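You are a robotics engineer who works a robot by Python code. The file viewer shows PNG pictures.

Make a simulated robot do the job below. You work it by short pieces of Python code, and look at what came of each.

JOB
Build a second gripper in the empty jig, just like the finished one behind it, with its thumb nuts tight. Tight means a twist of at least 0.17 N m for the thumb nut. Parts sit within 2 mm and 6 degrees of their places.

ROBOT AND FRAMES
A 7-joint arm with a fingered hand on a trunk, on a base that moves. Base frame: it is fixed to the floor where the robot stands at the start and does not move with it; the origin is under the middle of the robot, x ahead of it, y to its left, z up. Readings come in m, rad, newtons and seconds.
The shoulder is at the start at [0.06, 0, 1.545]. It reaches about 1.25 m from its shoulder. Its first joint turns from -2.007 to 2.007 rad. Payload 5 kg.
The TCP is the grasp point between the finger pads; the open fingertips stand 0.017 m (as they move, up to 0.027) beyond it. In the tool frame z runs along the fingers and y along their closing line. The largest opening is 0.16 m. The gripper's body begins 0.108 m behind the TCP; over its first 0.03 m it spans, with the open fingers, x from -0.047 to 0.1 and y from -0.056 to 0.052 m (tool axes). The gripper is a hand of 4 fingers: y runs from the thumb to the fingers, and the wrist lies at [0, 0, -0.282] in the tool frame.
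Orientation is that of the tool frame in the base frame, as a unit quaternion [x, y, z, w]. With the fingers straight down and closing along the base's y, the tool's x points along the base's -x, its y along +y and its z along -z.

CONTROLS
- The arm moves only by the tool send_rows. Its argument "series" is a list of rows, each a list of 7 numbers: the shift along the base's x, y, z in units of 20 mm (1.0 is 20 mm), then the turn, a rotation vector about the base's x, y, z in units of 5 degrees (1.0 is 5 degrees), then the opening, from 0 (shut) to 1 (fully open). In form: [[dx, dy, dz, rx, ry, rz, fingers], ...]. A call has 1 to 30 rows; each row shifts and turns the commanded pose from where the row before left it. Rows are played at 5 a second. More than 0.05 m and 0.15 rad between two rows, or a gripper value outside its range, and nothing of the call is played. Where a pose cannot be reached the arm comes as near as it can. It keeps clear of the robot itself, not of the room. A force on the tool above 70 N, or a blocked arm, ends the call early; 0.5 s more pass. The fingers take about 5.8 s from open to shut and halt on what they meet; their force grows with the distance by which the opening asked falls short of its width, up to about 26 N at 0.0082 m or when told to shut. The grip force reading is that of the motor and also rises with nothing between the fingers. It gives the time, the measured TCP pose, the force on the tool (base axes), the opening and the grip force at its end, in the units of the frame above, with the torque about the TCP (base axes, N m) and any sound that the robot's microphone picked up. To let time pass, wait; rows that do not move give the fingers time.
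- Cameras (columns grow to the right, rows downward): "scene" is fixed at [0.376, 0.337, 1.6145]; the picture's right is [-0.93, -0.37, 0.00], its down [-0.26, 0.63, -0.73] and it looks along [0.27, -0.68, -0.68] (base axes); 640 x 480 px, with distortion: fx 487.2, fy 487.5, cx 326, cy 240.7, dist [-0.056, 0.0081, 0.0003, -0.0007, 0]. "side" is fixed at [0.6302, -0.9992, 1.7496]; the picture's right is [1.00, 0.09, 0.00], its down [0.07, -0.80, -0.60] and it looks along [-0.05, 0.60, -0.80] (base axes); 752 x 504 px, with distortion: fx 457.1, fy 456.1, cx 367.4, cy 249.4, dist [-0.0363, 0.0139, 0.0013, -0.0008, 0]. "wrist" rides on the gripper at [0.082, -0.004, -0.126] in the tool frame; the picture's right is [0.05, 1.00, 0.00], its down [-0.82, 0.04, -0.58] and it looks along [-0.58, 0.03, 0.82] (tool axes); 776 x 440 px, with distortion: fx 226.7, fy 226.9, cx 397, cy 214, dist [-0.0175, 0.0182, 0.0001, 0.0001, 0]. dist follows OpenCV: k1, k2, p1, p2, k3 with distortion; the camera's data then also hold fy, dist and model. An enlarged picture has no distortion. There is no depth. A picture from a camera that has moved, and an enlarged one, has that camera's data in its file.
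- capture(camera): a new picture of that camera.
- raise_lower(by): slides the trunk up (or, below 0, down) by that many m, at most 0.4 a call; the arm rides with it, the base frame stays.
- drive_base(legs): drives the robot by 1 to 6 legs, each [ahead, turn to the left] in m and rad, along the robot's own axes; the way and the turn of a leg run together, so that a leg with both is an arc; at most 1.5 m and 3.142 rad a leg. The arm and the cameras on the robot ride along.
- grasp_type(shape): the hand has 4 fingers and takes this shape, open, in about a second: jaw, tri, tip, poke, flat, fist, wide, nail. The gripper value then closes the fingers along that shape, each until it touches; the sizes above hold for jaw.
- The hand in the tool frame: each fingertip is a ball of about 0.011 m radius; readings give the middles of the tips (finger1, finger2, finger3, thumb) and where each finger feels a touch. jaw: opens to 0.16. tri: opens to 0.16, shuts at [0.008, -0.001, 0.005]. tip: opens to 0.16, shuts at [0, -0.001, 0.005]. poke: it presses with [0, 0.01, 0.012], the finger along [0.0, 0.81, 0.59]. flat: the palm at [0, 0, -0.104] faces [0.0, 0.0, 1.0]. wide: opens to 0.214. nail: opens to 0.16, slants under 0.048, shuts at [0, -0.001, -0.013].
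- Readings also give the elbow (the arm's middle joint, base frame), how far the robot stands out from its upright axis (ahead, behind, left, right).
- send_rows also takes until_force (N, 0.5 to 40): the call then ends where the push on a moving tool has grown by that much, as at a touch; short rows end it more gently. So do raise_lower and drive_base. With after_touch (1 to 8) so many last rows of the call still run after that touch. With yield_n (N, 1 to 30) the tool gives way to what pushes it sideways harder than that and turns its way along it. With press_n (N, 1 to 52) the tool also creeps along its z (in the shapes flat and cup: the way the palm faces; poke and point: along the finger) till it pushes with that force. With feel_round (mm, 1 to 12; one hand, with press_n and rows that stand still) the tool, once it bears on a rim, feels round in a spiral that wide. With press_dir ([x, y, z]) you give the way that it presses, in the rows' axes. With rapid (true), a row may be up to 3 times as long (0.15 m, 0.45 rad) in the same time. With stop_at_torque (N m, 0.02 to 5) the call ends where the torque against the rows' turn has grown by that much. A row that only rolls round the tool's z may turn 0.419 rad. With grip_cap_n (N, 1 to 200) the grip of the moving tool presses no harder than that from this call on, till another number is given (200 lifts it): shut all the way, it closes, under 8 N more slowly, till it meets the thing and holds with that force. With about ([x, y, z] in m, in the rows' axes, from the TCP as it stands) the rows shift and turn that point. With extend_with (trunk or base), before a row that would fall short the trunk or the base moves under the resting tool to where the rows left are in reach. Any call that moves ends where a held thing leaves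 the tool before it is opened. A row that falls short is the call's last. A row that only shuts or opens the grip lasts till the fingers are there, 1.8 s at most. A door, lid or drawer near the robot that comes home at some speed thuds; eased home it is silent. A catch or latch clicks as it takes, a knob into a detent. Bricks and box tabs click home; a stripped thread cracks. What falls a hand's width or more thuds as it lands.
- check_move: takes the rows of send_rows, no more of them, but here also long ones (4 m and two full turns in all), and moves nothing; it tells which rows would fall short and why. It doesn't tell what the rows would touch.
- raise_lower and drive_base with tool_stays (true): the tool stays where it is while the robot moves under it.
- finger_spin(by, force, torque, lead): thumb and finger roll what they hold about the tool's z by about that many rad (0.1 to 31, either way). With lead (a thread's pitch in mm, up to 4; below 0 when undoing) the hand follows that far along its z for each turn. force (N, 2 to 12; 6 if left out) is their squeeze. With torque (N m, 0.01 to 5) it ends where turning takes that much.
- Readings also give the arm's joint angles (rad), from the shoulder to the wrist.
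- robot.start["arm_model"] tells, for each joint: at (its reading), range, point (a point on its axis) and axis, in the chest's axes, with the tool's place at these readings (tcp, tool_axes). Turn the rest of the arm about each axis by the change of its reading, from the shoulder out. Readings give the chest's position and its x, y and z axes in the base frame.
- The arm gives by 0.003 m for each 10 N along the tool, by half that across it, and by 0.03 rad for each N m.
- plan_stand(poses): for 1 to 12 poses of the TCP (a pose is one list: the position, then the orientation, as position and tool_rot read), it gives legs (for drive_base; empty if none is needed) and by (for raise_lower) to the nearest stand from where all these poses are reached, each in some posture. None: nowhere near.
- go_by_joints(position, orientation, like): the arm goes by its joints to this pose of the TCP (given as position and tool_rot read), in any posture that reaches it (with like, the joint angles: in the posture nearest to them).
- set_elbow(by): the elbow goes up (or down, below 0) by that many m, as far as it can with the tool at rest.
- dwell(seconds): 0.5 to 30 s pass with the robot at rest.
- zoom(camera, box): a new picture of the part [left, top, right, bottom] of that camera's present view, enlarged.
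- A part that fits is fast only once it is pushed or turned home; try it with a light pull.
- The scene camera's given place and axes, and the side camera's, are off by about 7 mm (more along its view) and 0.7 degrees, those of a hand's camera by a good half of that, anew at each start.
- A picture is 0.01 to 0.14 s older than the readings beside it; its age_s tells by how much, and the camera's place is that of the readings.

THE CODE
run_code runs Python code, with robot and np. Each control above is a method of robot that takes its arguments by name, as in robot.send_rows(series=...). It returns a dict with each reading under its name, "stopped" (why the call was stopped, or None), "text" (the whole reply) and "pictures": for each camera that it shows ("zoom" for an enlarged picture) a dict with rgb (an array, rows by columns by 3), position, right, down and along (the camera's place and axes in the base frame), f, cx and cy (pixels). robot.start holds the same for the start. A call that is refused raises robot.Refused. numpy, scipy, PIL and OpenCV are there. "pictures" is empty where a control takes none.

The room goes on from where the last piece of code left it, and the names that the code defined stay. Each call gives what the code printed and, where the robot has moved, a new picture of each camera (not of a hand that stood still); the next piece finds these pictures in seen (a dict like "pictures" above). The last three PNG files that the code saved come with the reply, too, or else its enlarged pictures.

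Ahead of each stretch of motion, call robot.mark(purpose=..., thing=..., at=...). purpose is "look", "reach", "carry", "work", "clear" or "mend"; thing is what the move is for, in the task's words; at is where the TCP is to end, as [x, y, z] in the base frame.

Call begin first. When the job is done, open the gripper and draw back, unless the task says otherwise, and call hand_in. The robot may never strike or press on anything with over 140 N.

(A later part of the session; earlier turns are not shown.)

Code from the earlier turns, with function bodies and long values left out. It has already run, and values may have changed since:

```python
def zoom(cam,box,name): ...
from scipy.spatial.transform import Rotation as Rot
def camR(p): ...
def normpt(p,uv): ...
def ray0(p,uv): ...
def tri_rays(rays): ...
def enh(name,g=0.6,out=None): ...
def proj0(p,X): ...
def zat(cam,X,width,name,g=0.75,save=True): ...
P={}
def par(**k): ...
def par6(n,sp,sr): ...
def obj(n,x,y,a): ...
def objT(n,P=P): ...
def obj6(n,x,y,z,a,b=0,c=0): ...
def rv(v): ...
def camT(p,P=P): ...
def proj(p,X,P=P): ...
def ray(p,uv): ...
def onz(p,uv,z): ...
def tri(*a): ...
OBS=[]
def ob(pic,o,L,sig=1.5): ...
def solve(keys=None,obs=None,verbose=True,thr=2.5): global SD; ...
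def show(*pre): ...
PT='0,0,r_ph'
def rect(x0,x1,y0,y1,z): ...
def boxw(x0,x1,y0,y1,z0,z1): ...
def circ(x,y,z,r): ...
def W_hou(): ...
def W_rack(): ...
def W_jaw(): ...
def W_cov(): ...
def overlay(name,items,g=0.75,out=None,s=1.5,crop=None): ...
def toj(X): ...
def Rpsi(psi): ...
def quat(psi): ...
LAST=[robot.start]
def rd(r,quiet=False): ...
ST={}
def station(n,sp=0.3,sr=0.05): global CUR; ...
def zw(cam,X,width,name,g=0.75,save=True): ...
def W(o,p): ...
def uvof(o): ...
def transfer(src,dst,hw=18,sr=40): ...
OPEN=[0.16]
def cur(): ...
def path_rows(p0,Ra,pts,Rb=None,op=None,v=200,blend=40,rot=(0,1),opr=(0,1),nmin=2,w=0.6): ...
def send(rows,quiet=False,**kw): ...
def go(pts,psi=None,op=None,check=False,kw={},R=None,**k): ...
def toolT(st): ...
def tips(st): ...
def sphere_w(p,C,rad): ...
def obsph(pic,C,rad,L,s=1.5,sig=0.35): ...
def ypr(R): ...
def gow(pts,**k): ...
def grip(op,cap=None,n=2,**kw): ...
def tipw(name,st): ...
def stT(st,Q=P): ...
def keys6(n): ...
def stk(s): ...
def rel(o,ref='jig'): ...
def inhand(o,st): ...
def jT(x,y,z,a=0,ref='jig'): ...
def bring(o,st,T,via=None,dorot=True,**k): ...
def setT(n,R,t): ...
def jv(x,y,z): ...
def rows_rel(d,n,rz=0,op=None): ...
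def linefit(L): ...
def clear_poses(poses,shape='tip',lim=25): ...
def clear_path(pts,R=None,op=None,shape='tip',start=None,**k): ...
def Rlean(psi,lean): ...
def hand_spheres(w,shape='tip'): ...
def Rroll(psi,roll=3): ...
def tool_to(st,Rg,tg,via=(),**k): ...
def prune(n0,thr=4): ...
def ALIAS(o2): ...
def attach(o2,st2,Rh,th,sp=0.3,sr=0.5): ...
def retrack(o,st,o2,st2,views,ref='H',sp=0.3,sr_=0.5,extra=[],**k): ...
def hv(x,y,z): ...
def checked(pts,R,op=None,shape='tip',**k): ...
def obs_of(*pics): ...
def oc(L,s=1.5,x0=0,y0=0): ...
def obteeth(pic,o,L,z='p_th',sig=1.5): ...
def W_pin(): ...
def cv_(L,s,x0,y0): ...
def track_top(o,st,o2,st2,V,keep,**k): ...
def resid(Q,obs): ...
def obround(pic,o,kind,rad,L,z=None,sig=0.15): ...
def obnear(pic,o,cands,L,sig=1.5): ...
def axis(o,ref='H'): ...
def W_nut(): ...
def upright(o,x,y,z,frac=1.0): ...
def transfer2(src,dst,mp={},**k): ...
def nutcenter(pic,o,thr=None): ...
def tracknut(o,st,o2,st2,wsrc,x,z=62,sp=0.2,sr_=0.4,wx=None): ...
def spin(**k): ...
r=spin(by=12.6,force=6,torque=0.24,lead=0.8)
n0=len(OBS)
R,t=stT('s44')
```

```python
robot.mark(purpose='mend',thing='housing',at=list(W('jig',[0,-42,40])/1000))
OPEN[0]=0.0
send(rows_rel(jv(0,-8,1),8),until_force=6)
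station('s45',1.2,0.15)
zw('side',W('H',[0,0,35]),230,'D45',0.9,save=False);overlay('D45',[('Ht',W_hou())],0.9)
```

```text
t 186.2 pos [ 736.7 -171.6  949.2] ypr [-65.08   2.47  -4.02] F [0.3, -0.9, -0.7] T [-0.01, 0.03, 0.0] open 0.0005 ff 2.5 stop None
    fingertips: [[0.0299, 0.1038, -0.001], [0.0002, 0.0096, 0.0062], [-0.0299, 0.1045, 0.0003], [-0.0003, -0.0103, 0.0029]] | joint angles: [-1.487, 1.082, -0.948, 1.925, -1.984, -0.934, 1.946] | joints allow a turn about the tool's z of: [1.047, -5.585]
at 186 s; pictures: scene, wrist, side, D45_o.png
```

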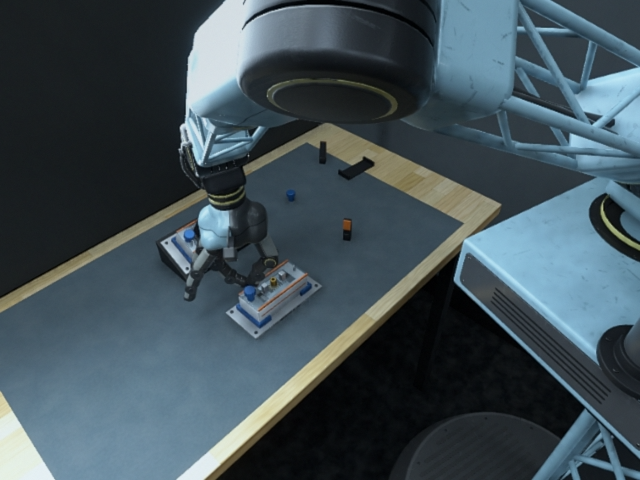

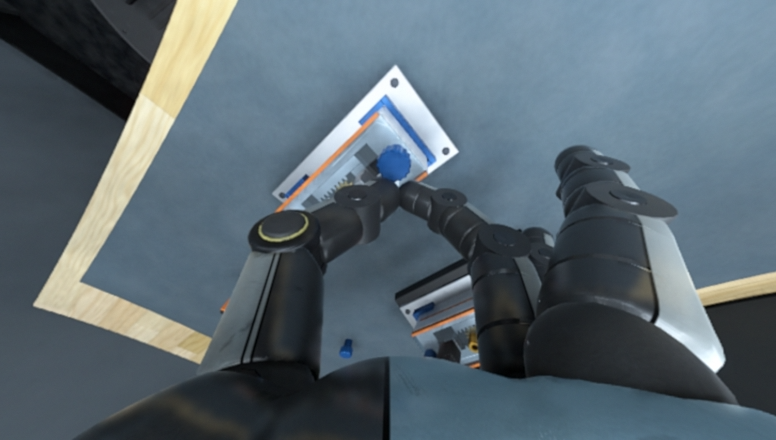

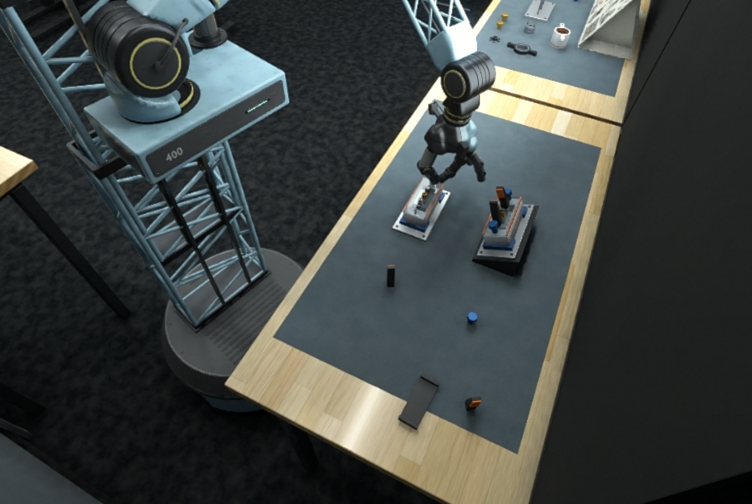

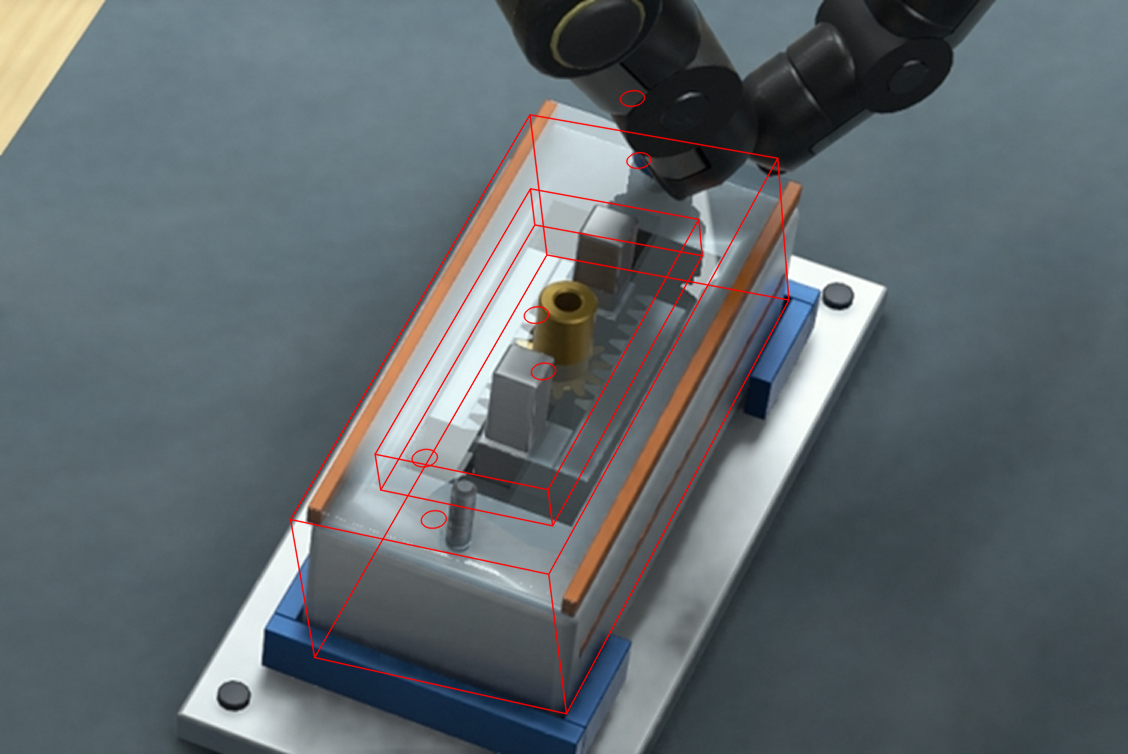

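```python
def go_yaw(pts,dpsi,Rend,op=None,dry=False,**k):
    "like go, for turns of any size about the vertical"
    p0,Ra=cur();Rmid=rv([0,0,-dpsi])@Rend   # the end attitude with the big turn taken out
    rows=path_rows(p0,Ra,pts,rv([0,0,dpsi/2])@Ra,op,w=k.pop('w',0.7)/2,**k)
    rr=np.array(rows);fr=np.cumsum(rr[:,5])/rr[:,5].sum();small=Rot.from_matrix(Rmid@Ra.T).as_rotvec()
    Rp=Ra;p=p0.copy();poses=[]
    for i,f in enumerate(fr):
        Rn=rv([0,0,dpsi*f])@Rot.from_rotvec(small*f).as_matrix()@Ra
        rows[i][3:6]=map(float,np.degrees(Rot.from_matrix(Rn@Rp.T).as_rotvec())/5);Rp=Rn;p=p+np.array(rows[i][:3])*20;poses.append((p,Rn,rows[i][6]*160))
    clear_poses(poses)
    rr=np.array(rows);m=int(np.ceil(len(rr)/30))
    txt=robot.check_move(series=[[*map(float,rr[i:i+m,:6].sum(0)),float(rr[i,6])] for i in range(0,len(rr),m)])['text']
    if not txt.startswith('every row'): raise RuntimeError(txt)
    if not dry: r=send(rows);print('    err',(cur()[0]-np.array(pts[-1])).round(2));return r
p,R=cur();tg=W('H',[56,0,98])
robot.mark(purpose='mend',thing='thumb nut',at=list(W('H',[56,0,73])/1000))
go_yaw([p+jv(-2,-4,6),p+jv(-2,-3,22),tg+[0,0,3]],125-ypr(R)[0],Rpsi(125),0.032,blend=6,rot=(0.25,1),opr=(0.45,1))
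station('s46',1.2,0.15)
zw('wrist',W('H',[40,0,50]),300,'W46',0.9)
zw('side',W('H',[0,0,45]),190,'D46',1.0)
zw('scene',W('H',[0,0,45]),160,'S46',0.9);
```

```text
{'housing': (23.7, 'finger'), 'stud2': (15.0, 'thumb'), 'post2': (5.8, 'thumb')}
t 194.5 pos [ 726.2 -156.8  969.4] ypr [125.49   0.36   0.2 ] F [-0.3, 0.2, 0.2] T [0.01, 0.03, -0.03] open 0.0298 ff 0.0 stop None
    fingertips: [[0.0301, 0.1245, -0.0153], [0.0002, 0.026, 0.007], [-0.0304, 0.1239, -0.0145], [-0.0005, -0.0294, 0.0047]] | joint angles: [-1.171, 0.761, -0.422, 2.016, -2.517, -0.492, -0.981] | joints allow a turn about the tool's z of: [4.363, -2.269]
    err [ 1.36 -1.46  0.55]
at 194 s; pictures: scene, wrist, side, W46.png, D46.png, S46.png
```

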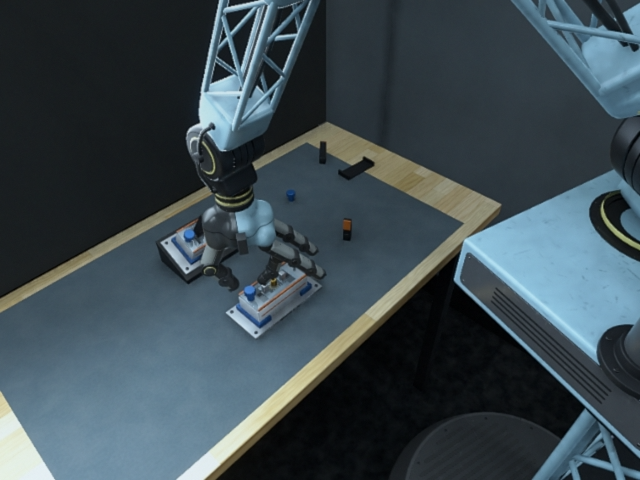

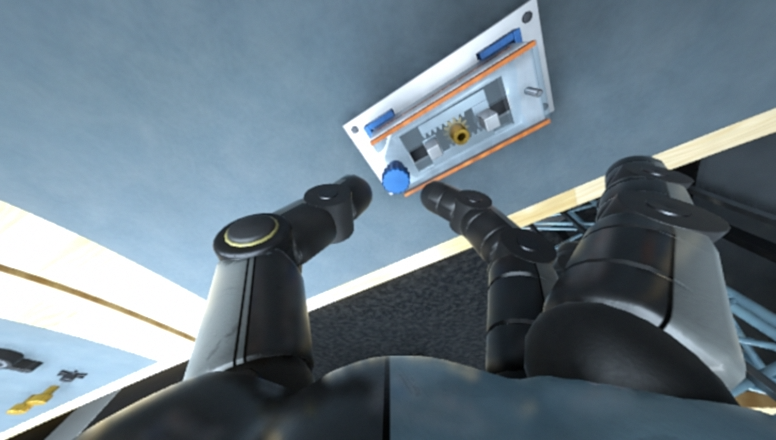

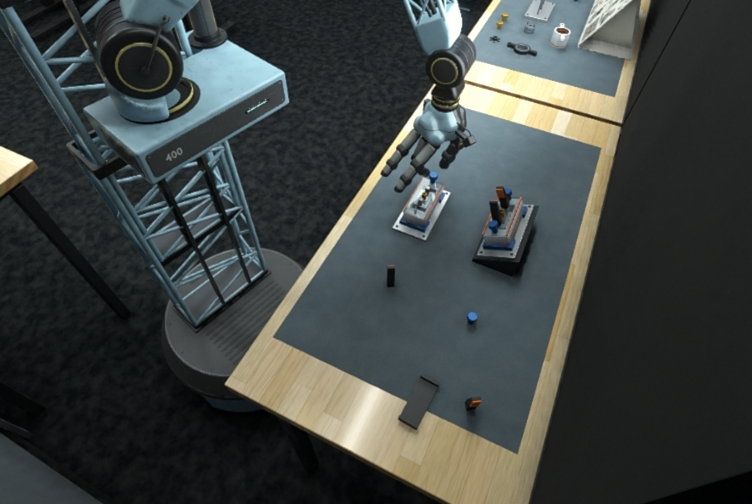

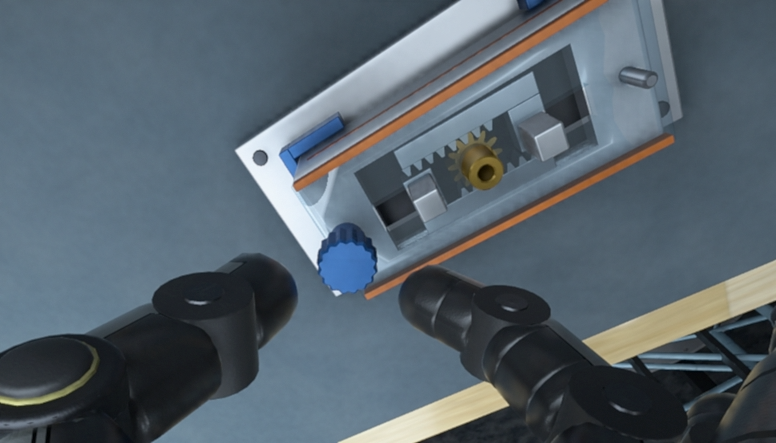

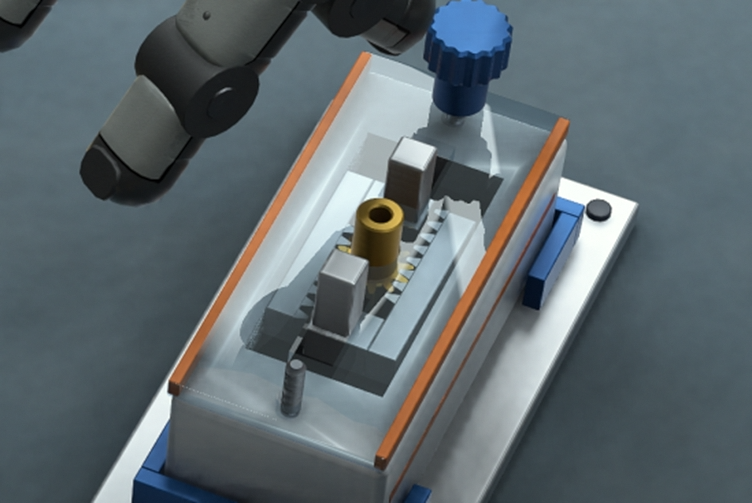

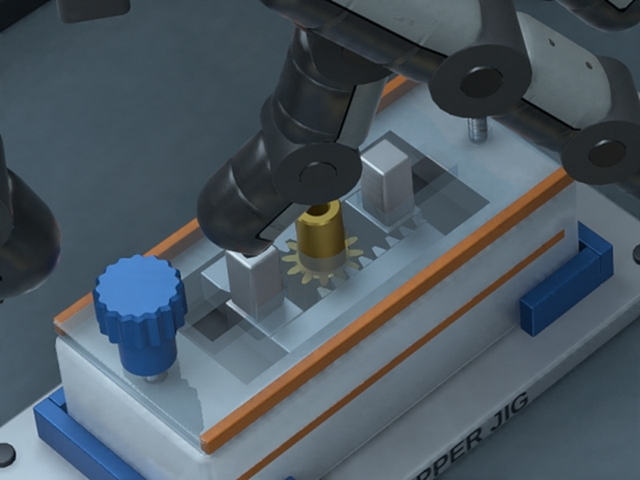

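```python
n0=len(OBS)
par(N2_z=48.5)
ob('D46','H',[('-h_st,0,h_sz',(296,364)),('0,0,h_fz+p_h',(380,214)),('-h_px,-h_py,h_z',(383,396)),('h_px,-h_py,h_z',(503.5,178)),('56,0,N2_z+n_h',(470,26))],1.0)
ob('S46','H',[('-h_px,h_py,h_z',(491,202)),('h_px,h_py,h_z',(248,385)),('-h_px,-h_py,h_z',(390,130)),('56,0,N2_z+n_h',(138,285))],1.0)
ob('W46','H',[('-h_st,0,h_sz',(651,80.5)),('0,0,h_fz+p_h',(486.5,174)),('-h_px,-h_py,h_z',(571,44)),('-h_px,h_py,h_z',(598,143)),('h_px,-h_py,h_z',(355,173)),('h_px,h_py,h_z',(398,249)),('56,0,N2_z+n_h',(347.5,268))],0.8)
ob('W46','jig',[('g_sx,-g_sy,g_sz',(260.5,158))],0.8)
ob('D46','R1',[(PT,(343,268))],1.0);ob('D46','R2',[(PT,(412.5,153))],1.0);ob('S46','R1',[(PT,(384.5,155))],1.0);ob('W46','R1',[(PT,(551,143))],0.8);ob('W46','R2',[(PT,(430,207))],0.8)
ob('D46','CV',[('c_l,c_wo,c_z1',(362,51)),('c_l,-c_wo,c_z1',(569.5,121)),('-c_l,-c_wo,c_z1',(384.5,457)),('-c_l,c_wo,c_z1',(167.5,381))],1.0)
ob('S46','CV',[('c_l,-c_wo,c_z1',(53,319)),('c_l,c_wo,c_z1',(208,443))],1.0)
solve(keys6('H')+['R1_x','R1_y','R2_x','R2_y','R1_z','R2_z','N2_z']+keys6('CV')+stk('s46'),OBS[n0:]);print(rel('H'),rel('R1','H'),rel('R2','H'),rel('CV','H'),P['N2_z'],rel(stT('s46'),'H'),sep='\n')
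```

```text
rms 0.8070294062308305
  out W46 H -h_px,h_py,h_z [-0.0481  2.1075]
(array([0.28, 0.05, 8.23]), array([ 0.12,  0.14, -0.53]))
(array([-22.57,   1.42,  29.78]), array([-0.4 , -0.14,  0.53]))
(array([21.96,  0.76, 29.71]), array([179.28,   0.14,  -0.53]))
(array([-0.44,  0.91, 27.13]), array([ 0.03, -0.28,  0.33]))
48.579796466459385
(array([ 55.41,  -0.85, 101.44]), array([-123.28,    0.1 ,  179.72]))
at 194 s; pictures: none, as the robot has not moved
```

```python
P['H_b']=P['H_c']=0.0;P['H_z']=P['z0']+8.0
solve(['H_x','H_y','H_a','R1_x','R1_y','R2_x','R2_y','N2_z']+stk('s46'),OBS[n0:]);print(rel('H'),P['N2_z'])
robot.mark(purpose='work',thing='thumb nut',at=list(W('H',[56,0,70])/1000))
tool_to('s46',Rpsi(119),W('H',[56,0,74.6]),via=[(0,0,12)],op=0.028,v=40,rot=(0,0.5))
def Hpts(): return [('H',e) for e in('-h_st,0,h_sz','0,0,h_fz+p_h')]
def nut_in_hand(st,sx,z,save=False):
    "where the nut's axis lies in the tool frame, from the wrist picture"
    station(st,1.2,0.15);setT('Nn',*jT(sx,0,z,0,'H'))
    zw('wrist',W('Nn',[0,0,22]),120,'Wn',0.8,save=save)
    c,a=nutcenter('Wn','Nn');X=onz('Wn',c,W('Nn',[0,0,P['n_h']])[2]);R,t=stT(st)
    return (X-t)@R,a
print(nut_in_hand('s47',56,48.6,True))
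zw('side',W('H',[50,0,60]),120,'D47',0.7);
```

```text
rms 0.9033044199517347
  out W46 H -h_px,h_py,h_z [0.0578 2.3171]
  out W46 H h_px,h_py,h_z [1.2741 1.6089]
(array([0.46, 0.54, 8.  ]), array([0.19, 0.  , 0.  ])) 48.65494667179008
t 196.1 pos [ 727.1 -153.9  943.2] ypr [118.82  -0.08  -0.35] F [0.0, -0.4, -0.2] T [-0.01, -0.02, 0.01] open 0.0272 ff 0.0 stop None
    fingertips: [[0.0301, 0.1245, -0.0153], [0.0008, 0.0251, 0.0066], [-0.0304, 0.1239, -0.0145], [-0.0001, -0.0273, 0.0037]] | joint angles: [-1.15, 0.806, -0.401, 2.009, -2.442, -0.457, -0.932] | joints allow a turn about the tool's z of: [4.363, -2.443]
    err [1.13 2.29 0.52]
Wn centre [393.5 229. ] pred [387.8 232.7] area ratio 1.01
(array([-0.0852,  0.4329,  0.4869]), np.float64(1.008429293498961))
at 196 s; pictures: scene, wrist, side, Wn.png, D47.png
```

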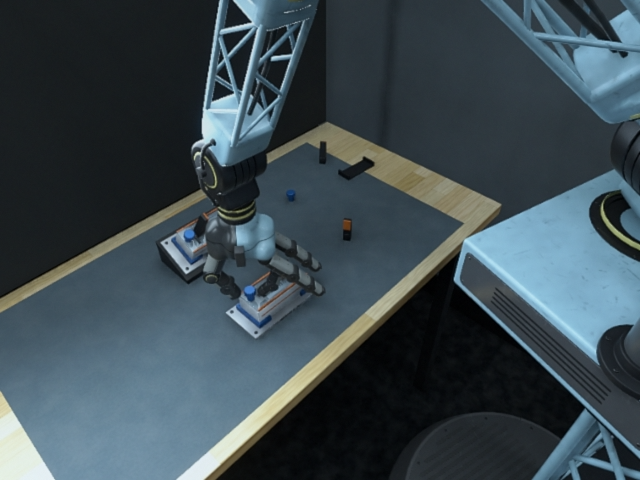

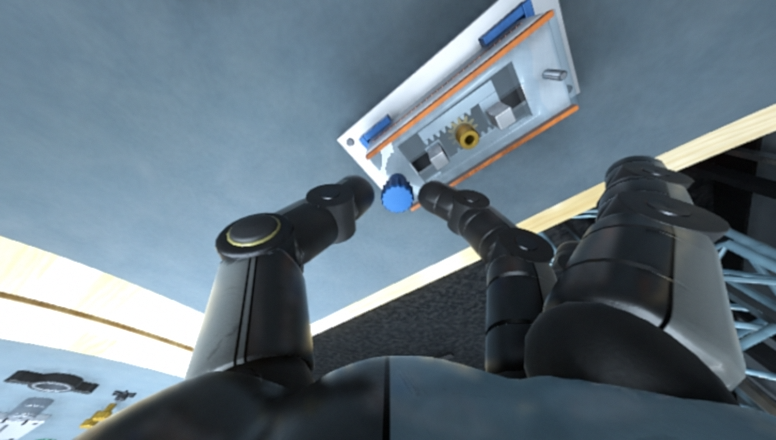

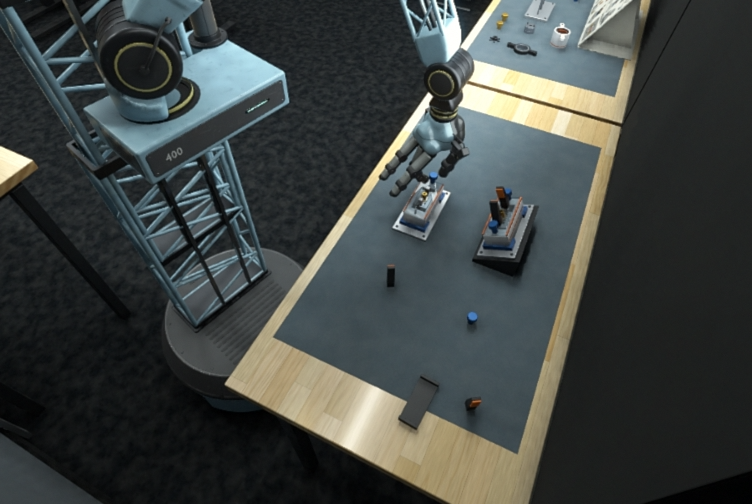

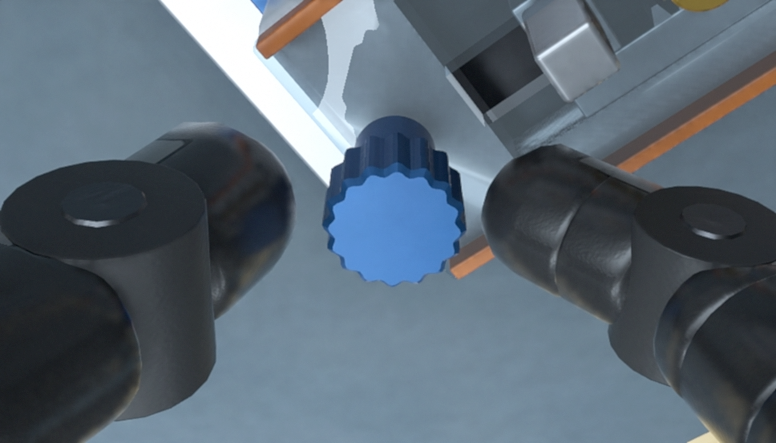

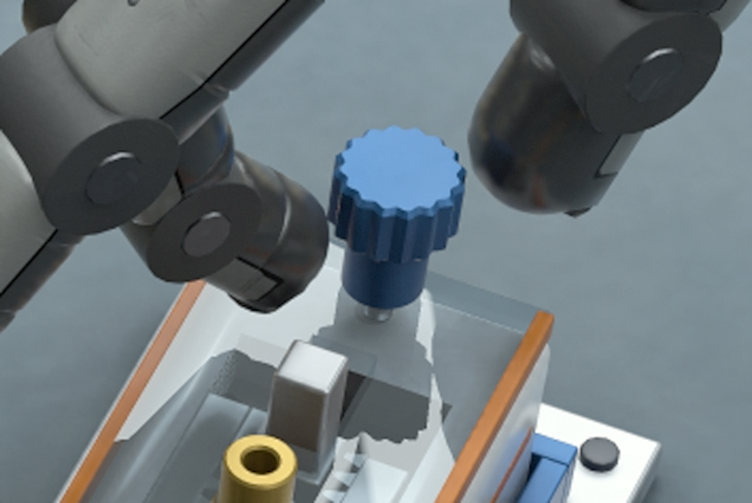

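```python
def brief(tag):
    r=LAST[0];p,R=cur()
    print(tag,'t',r['time'],'pos',((p-objT('H')[1])@objT('H')[0]).round(1),'ypr',ypr(R).round(1),'F',r.get('mean force',r['wrist_force']),'T',r['wrist_torque'],'op',r['opening'],r['finger_force'],'|',r['stopped'] or '',r.get('sound',''))
def turn(deg,dz=0,n=None,**kw):
    n=n or int(np.ceil(abs(deg)/8.4));return send(rows_rel([0,0,dz],n,rz=deg),quiet=True,**kw)
grip(0.012,cap=8,n=1,quiet=True);brief('shut')
turn(-98,-0.7,until_force=8,stop_at_torque=0.15);brief('turned');print(LAST[0]['text'])
print(nut_in_hand('s48',56,48.4,True))
zw('side',W('H',[30,0,50]),170,'D48',0.7,save=False);overlay('D48',[('H',W_hou())],0.7)
zw('scene',W('H',[30,0,50]),130,'S48',0.7,save=False);overlay('S48',[('H',W_hou()),('Nn',W_nut())],0.7)
```

```text
shut t 197.6 pos [57.4 -1.5 74.8] ypr [118.8   0.   -0.2] F [-0.63, -0.23, 0.02] T [-0.01, 0.02, -0.01] op 0.0178 7.6 |  
turned t 200.5 pos [55.5  0.2 72.5] ypr [20.5 -0.3 -0.3] F [3.4, 0.7, 1.1] T [-0.01, 0.03, 0.0] op 0.0167 7.9 |  
time: 200.5
position: [0.7246, -0.1551, 0.9404]
tool_rot: [-0.178, 0.984, -0.002, 0.003]
wrist_force: [3.4, 0.7, 1.1]
wrist_torque: [-0.01, 0.03, 0.0]
opening: 0.0167
finger_force: 7.9
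shape: tip
fingertips: [[0.0297, 0.0943, 0.0052], [0.0002, 0.0192, 0.006], [-0.0299, 0.0938, 0.0035], [0.0003, -0.0212, 0.0035]]
touch: [-, [-0.0002, 0.0109, 0.0065], -, [0.0006, -0.0114, 0.0035]]
joint angles: [-1.428, 0.946, -0.757, 2.011, -2.03, -0.665, 0.478]
elbow: [0.4703, 0.0187, 1.572]
joints allow a turn about the tool's z of: [2.618, -4.014]
trunk travel left (down, up): [-0.66, 0.33]
robot x, y, heading: [0.103, -0.2191, -0.651]
stands out: [0.529, 0.31, 0.522, 0.35]
chest position: [0.1021, -0.2216, 1.3046]
chest axes: [[0.7951, -0.6065, -0.0002], [0.6065, 0.7951, -0.0003], [0.0004, 0.0001, 1.0]]
Wn centre [379.  231.5] pred [388.1 233. ] area ratio 0.98
(array([ 0.2642, -0.5025, -1.0064]), np.float64(0.9768951348360527))
at 200 s; pictures: scene, wrist, side, Wn.png, D48_o.png, S48_o.png
```

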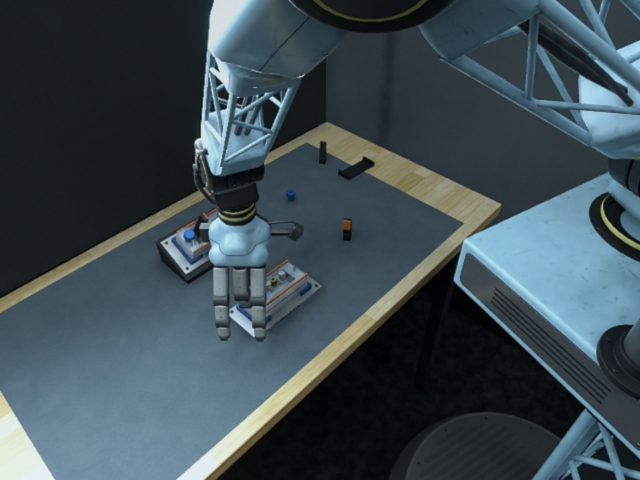

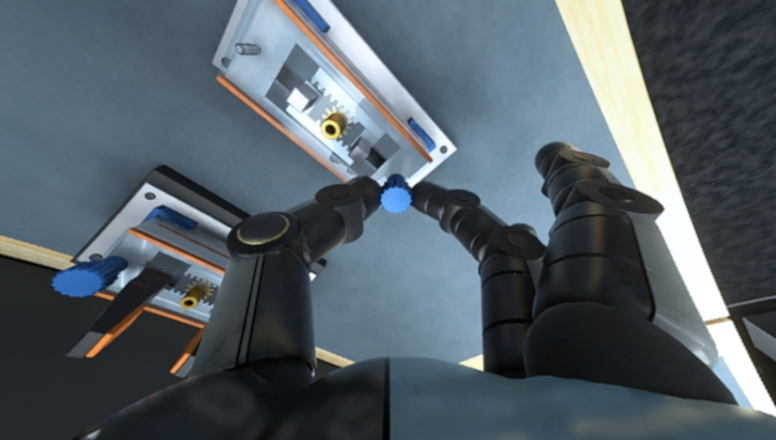

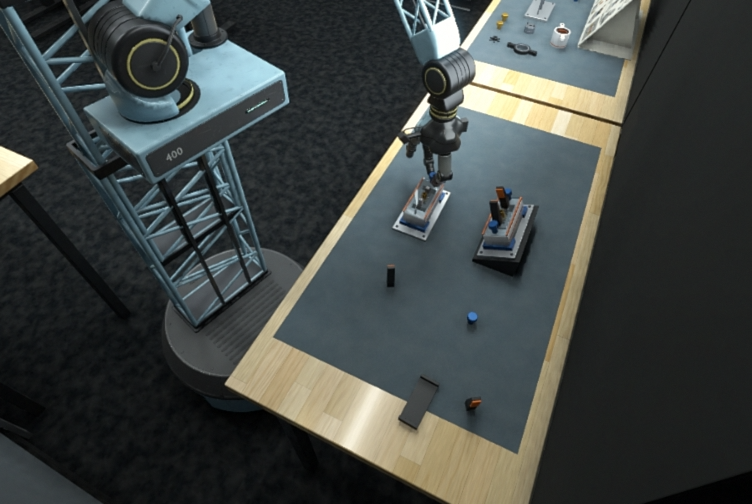

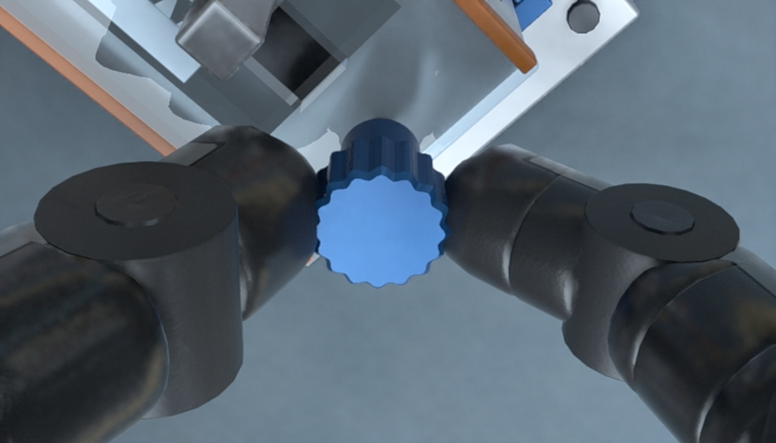

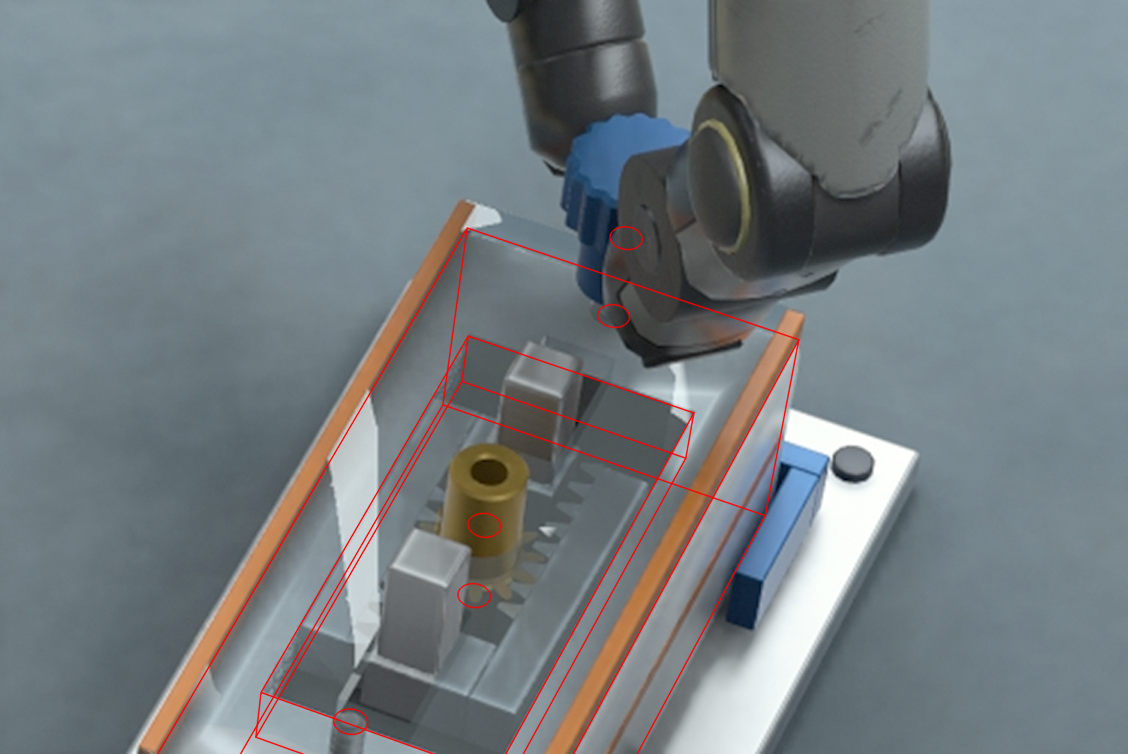

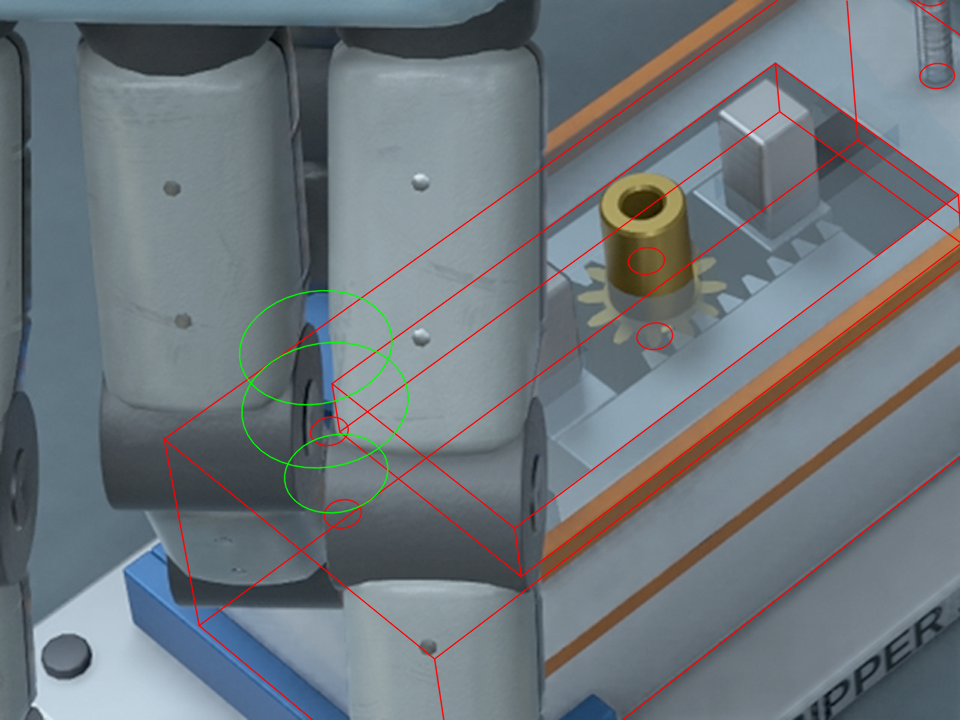

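```python
import io,contextlib
def quiet(f,*a,**k):
    with contextlib.redirect_stdout(io.StringIO()): return f(*a,**k)
NZ=[48.4];SN=[100]
def nut_top(sx):
    setT('Nn',*jT(sx,0,NZ[0],0,'H'));L=[]
    for cam,n,w in(('side','Dn',90),('scene','Sn',70)):
        zw(cam,W('Nn',[0,0,15]),w,n,save=False)
        for thr in(None,25,16,10):
            c,a=quiet(nutcenter,n,'Nn',thr)
            if 0.9<a<1.1: L.append((n,c));break
    if len(L)==2: X,e=tri(*L)
    elif len(L)==1:
        o,d=ray(*L[0]);X,e=tri_rays([(o,d),(W('H',[sx,0,0]),np.array([0,0,1.]))])
    else: return None
    x=(X-objT('H')[1])@objT('H')[0];x[2]-=P['n_h'];return x.round(2),len(L)
def back(sx,deg,comp):
    grip(0.027,n=1,quiet=True)
    send(rows_rel(-comp,12,rz=deg),quiet=True,until_force=6);brief('back  ');assert not LAST[0]['stopped']
    m=nut_top(sx)
    if m and m[1]==2: NZ[0]=m[0][2]
    SN[0]+=1;c,a=quiet(nut_in_hand,f's{SN[0]}',sx,NZ[0]);print('   nut',m,'in hand',c.round(2),round(a,2));return c
def forth(deg,comp,tq=0.13):
    grip(0.012,cap=8,n=1,quiet=True)
    send(rows_rel(comp,12,rz=-deg),quiet=True,until_force=9,stop_at_torque=tq);brief('turned');return LAST[0]['stopped']
c=back(56,98,np.array([0,0,-0.4]))
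for i in range(3):
    assert np.hypot(c[0],c[1])<2
    if forth(98,np.array([0.8,0.2,-0.7])): break
    c=back(56,98,np.array([0.8,0.2,-0.45]))
enh('Dn',0.7);enh('Sn',0.7);enh('Wn',0.8)
```

```text
back   t 205.0 pos [56.8  0.7 73.7] ypr [119.1   0.1  -0.2] F [0.0, 0.0, -0.3] T [-0.03, 0.02, 0.0] op 0.0259 0.1 |  
   nut (array([56.25, -0.09, 48.32]), 2) in hand [ 1.4  -0.32 -1.32] 1.01
turned t 209.2 pos [56.4 -1.8 72. ] ypr [20.9  0.  -0.1] F [2.3, -1.2, 1.3] T [-0.01, -0.04, 0.05] op 0.0177 8.3 |  
back   t 213.9 pos [55.2  1.  72. ] ypr [119.1  -0.   -0.3] F [-1.0, -0.4, 0.7] T [0.01, 0.02, -0.03] op 0.0254 0.0 |  
   nut (array([55.97, -0.07, 48.1 ]), 2) in hand [ 1.03 -0.51 -0.95] 1.02
turned t 218.0 pos [56.  -0.5 72.1] ypr [20.5  0.1 -0.1] F [0.4, -0.9, -0.1] T [-0.01, 0.04, -0.01] op 0.0178 7.7 |  
back   t 223.2 pos [56.4 -0.8 70. ] ypr [118.8  -0.3  -0.2] F [-0.1, -0.2, 0.3] T [0.0, 0.04, 0.01] op 0.0259 0.0 |  
   nut (array([55.14, -0.24, 47.88]), 2) in hand [ 1.69  0.1  -3.87] 1.0
turned t 228.3 pos [56.4 -1.6 69.4] ypr [20.6 -0.   0.1] F [0.0, 0.7, 0.8] T [0.02, 0.05, 0.02] op 0.018 8.7 |  
back   t 232.8 pos [56.8 -0.4 71.3] ypr [119.   -0.1  -0.2] F [-0.1, 0.8, 0.8] T [-0.03, 0.04, 0.0] op 0.0251 0.0 |  
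   nut (array([55.58, -0.34, 47.68]), 2) in hand [ 1.74  0.15 -4.46] 1.0
at 233 s; pictures: scene, wrist, side, Dn.png, Sn.png, Wn.png
```

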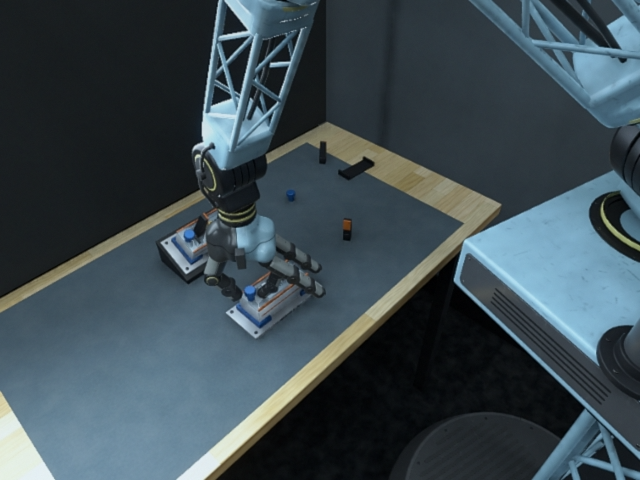

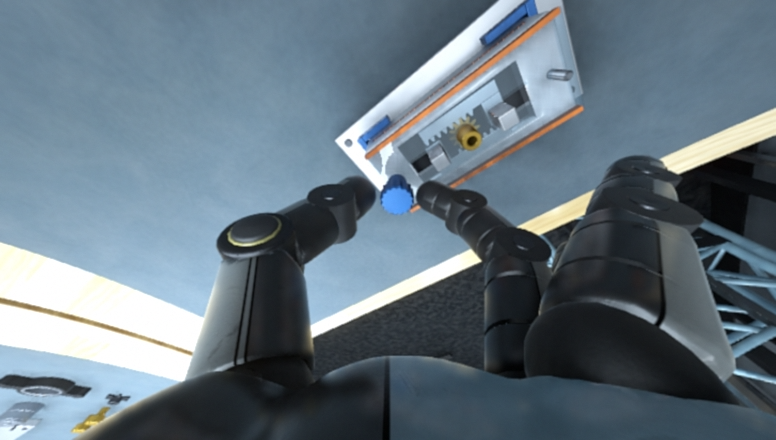

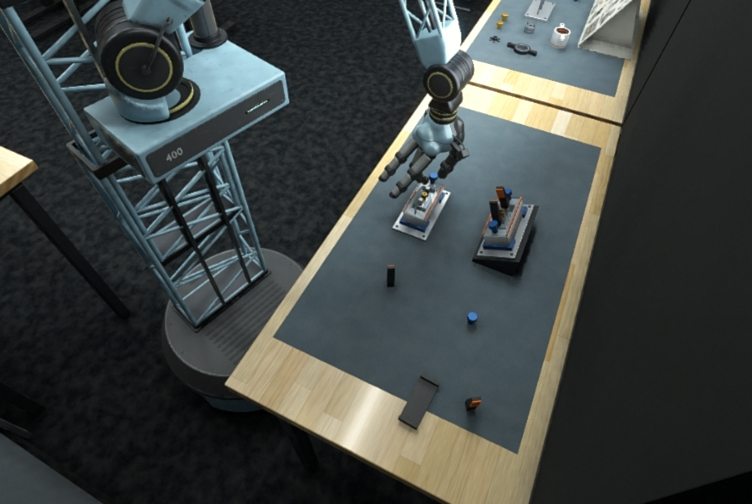

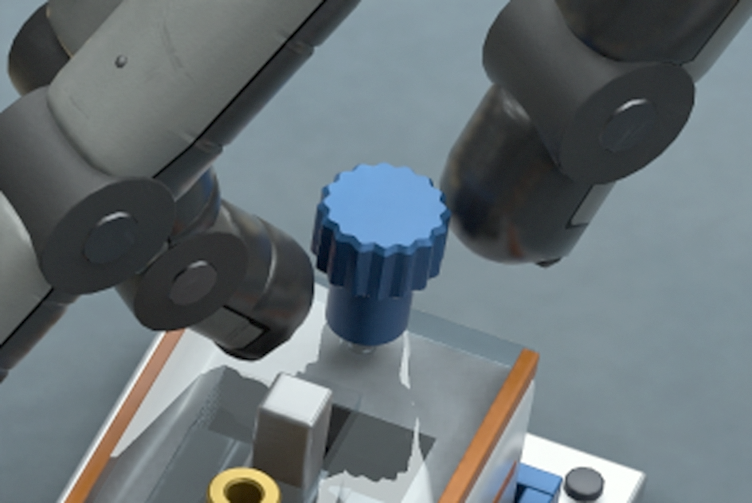

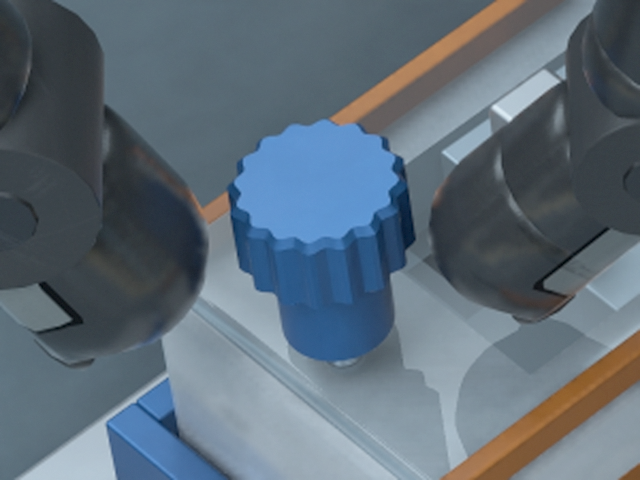

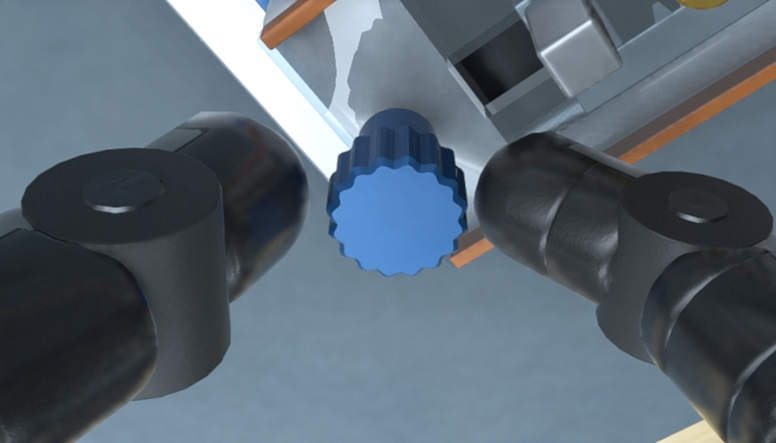

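```python
import inspect
print(cur(), NZ, OPEN, SN)
```

```text
(array([ 725.7, -154.1,  939.2]), array([[ 0.4844, -0.8748,  0.002 ],
       [-0.8748, -0.4844,  0.0034],
       [-0.002 , -0.0034, -1.    ]])) [np.float64(47.68)] [0.026999999999999996] [104]
at 233 s; pictures: none, as the robot has not moved
```

```python
robot.mark(purpose='work',thing='thumb nut',at=list(map(float,W('H',[56,0,70])/1000)))
for i in range(4):
    s=forth(98,np.array([0.8,0.2,-0.7]))
    if s: break
    c=back(56,98,np.array([0.8,0.2,-0.7]))
    if np.hypot(c[0]-1,c[1]+1)>2.5: break
zw('side',W('H',[56,0,55]),140,'D');zw('scene',W('H',[56,0,55]),140,'S')
```

```text
turned t 236.9 pos [56.4 -2.1 69.7] ypr [20.7 -0.1 -0. ] F [-1.2, -0.5, 0.8] T [-0.03, -0.03, 0.05] op 0.0171 8.1 |  
back   t 241.6 pos [54.2 -0.8 69.8] ypr [118.8   0.    0. ] F [0.6, 0.3, 0.3] T [0.0, -0.01, -0.01] op 0.0261 0.1 |  
   nut (array([55.95, -0.67, 47.46]), 2) in hand [-0.14 -0.06 -1.52] 1.03
turned t 245.9 pos [57.5 -1.7 70.1] ypr [20.4 -0.2 -0.2] F [0.3, -0.6, 0.0] T [-0.03, -0.01, 0.01] op 0.0176 8.3 |  
back   t 250.4 pos [57.4 -1.1 69.9] ypr [118.9   0.1  -0.2] F [-0.5, -0.2, 0.7] T [0.03, -0.01, 0.0] op 0.0263 0.1 |  
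   nut (array([56.08, -0.85, 47.24]), 2) in hand [ 2.13 -0.38 -3.57] 1.0
turned t 254.6 pos [56.  -1.3 70.1] ypr [20.6  0.  -0.1] F [0.2, -0.1, 3.9] T [-0.02, 0.0, -0.01] op 0.0168 7.7 |  
back   t 259.2 pos [55.3 -0.1 70.3] ypr [119.1  -0.1  -0.2] F [0.8, -0.3, 0.2] T [-0.02, 0.03, 0.0] op 0.0261 0.0 |  
   nut (array([55.52, -0.33, 47.01]), 2) in hand [ 1.26 -0.22 -2.67] 1.01
turned t 263.4 pos [55.9 -1.7 70.2] ypr [20.3 -0.1 -0. ] F [1.1, 1.0, 0.8] T [0.04, -0.01, 0.03] op 0.0163 7.8 |  
back   t 267.8 pos [55.7 -0.4 70.7] ypr [119.1   0.   -0.2] F [-0.7, -0.4, -0.4] T [0.02, 0.04, 0.04] op 0.0276 0.1 |  
   nut (array([55.21, -0.71, 46.8 ]), 2) in hand [ 1.65  0.82 -2.96] 1.01
at 268 s; pictures: scene, wrist, side, D.png, S.png
```

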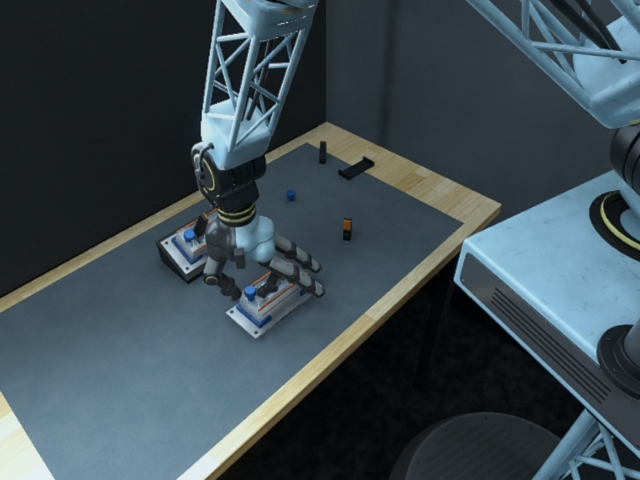

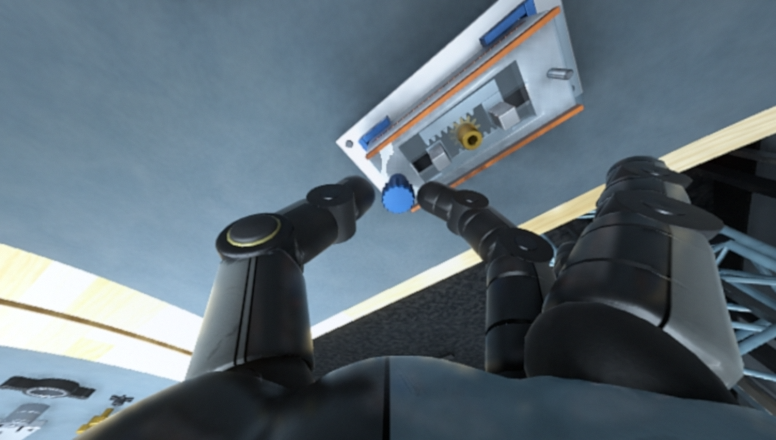

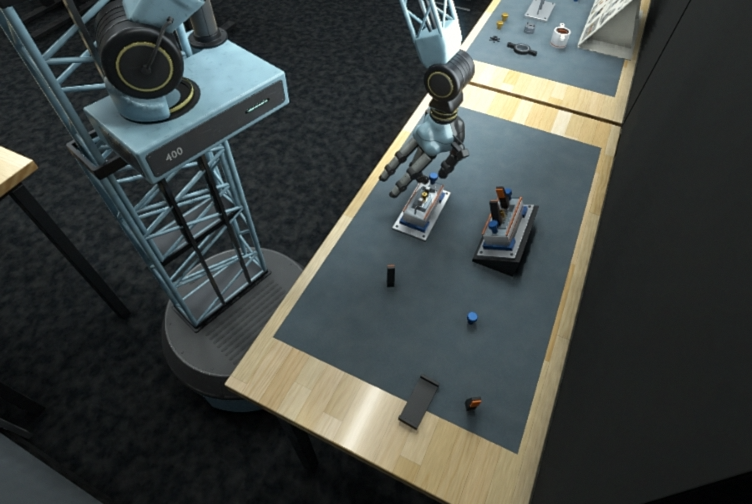

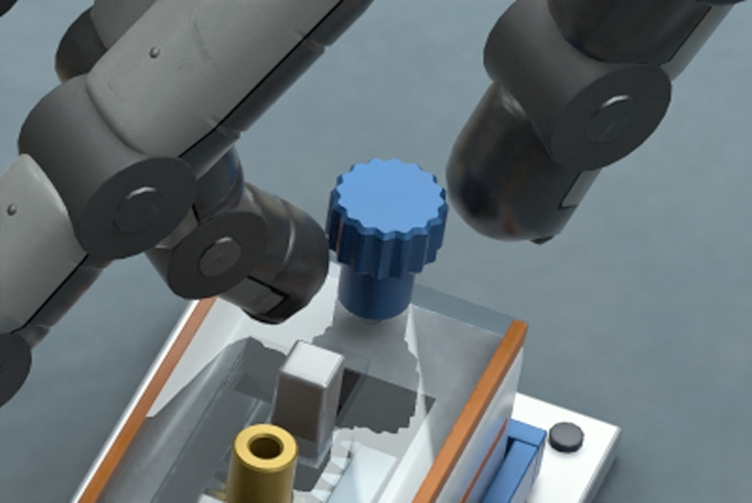

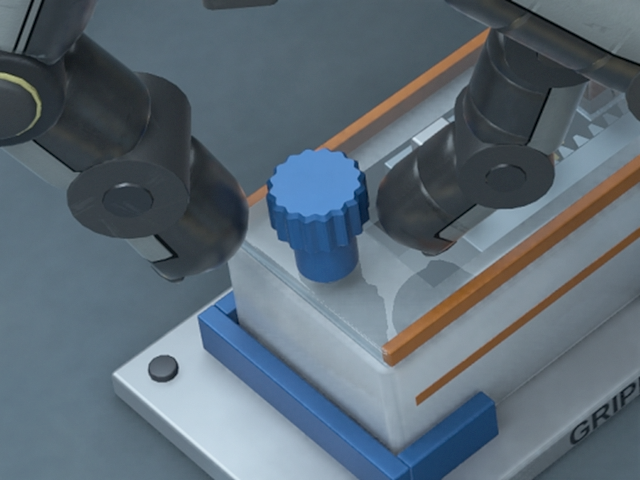

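```python
for i in range(9):
    s=forth(98,np.array([0.8,0.2,-0.7]))
    if s: break
    z0_=NZ[0]
    c=back(56,98,np.array([0.8,0.2,-0.62]))
    if np.hypot(c[0]-1,c[1]+0.5)>2.8 or z0_-NZ[0]<0.08: break
zw('side',W('H',[56,0,55]),140,'D');zw('scene',W('H',[56,0,55]),140,'S')
```

```text
turned t 272.0 pos [56.6 -2.3 68.6] ypr [20.4 -0.2 -0.2] F [-0.6, -1.3, 3.4] T [-0.02, 0.03, 0.02] op 0.0186 7.5 |  
back   t 276.5 pos [56.1 -0.4 70.6] ypr [118.8   0.1  -0.3] F [0.4, -0.6, 1.0] T [-0.01, 0.0, 0.02] op 0.0272 0.1 |  
   nut (array([56.09, -0.22, 46.58]), 2) in hand [ 0.53  0.18 -2.36] 1.0
turned t 280.6 pos [55.5 -1.6 69.7] ypr [20.6  0.1 -0.1] F [0.5, -1.8, 2.2] T [-0.03, 0.01, 0.05] op 0.0196 7.8 |  
back   t 285.3 pos [55.4 -0.8 71.9] ypr [118.7   0.2  -0.3] F [0.7, -0.4, -1.4] T [-0.02, 0.03, -0.01] op 0.0275 0.1 |  
   nut (array([56.07, -0.08, 46.38]), 2) in hand [ 0.73 -0.29 -1.19] 1.01
turned t 289.5 pos [55.3 -1.4 69.7] ypr [20.4 -0.1  0.1] F [-0.4, -0.6, 2.9] T [0.03, 0.01, 0.03] op 0.0202 7.7 |  
back   t 294.3 pos [55.5 -0.4 70.9] ypr [118.6  -0.    0.2] F [0.1, 0.2, 0.3] T [0.01, -0.01, 0.0] op 0.0284 0.1 |  
   nut (array([55.84, -0.09, 46.15]), 2) in hand [ 1.46 -0.65 -2.94] 1.0
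turned t 298.5 pos [56.  -2.5 69.3] ypr [20.4 -0.3 -0.1] F [-0.5, -0.2, 0.9] T [0.0, 0.02, 0.02] op 0.0189 8.3 |  
back   t 303.0 pos [54.9 -1.7 69.1] ypr [119.1  -0.3  -0.1] F [-0.4, -0.2, -1.3] T [0.0, -0.04, -0.02] op 0.0268 0.0 |  
   nut (array([55.27, -0.53, 45.95]), 2) in hand [ 0.45  0.54 -1.59] 1.03
turned t 307.3 pos [56.  -1.5 69.4] ypr [20.4 -0.3 -0.2] F [0.1, -2.5, 1.1] T [-0.01, -0.04, 0.07] op 0.0185 7.5 |  
back   t 311.8 pos [56.3 -0.4 70.4] ypr [119.2  -0.1   0.1] F [0.1, 0.2, 0.6] T [-0.01, 0.0, -0.01] op 0.0262 0.1 |  
   nut (array([55.53, -0.09, 45.73]), 2) in hand [ 0.49  0.59 -1.86] 1.02
turned t 316.0 pos [56.4 -1.3 69. ] ypr [20.5 -0.2 -0.2] F [0.7, -1.9, 0.1] T [0.0, -0.01, 0.02] op 0.0171 8.1 |  
back   t 320.5 pos [55.9 -1.1 69. ] ypr [119.1  -0.4  -0.3] F [0.2, -0.2, 0.0] T [0.02, 0.04, -0.02] op 0.0259 0.2 |  
   nut (array([55.6 , -0.08, 45.51]), 2) in hand [ 0.29  0.28 -2.46] 1.02
turned t 325.4 pos [56.7 -1.1 67.9] ypr [21.  -0.1 -0. ] F [0.7, 0.3, 0.3] T [0.01, 0.03, 0.08] op 0.0186 8.3 |  
back   t 330.6 pos [54.7  0.9 69.4] ypr [118.8  -0.1  -0.1] F [0.0, 0.7, 0.1] T [-0.02, 0.02, 0.01] op 0.0272 0.1 |  
   nut (array([56.12, -0.07, 45.43]), 2) in hand [-0.08 -0.68 -1.19] 1.0
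at 331 s; pictures: scene, wrist, side, D.png, S.png
```

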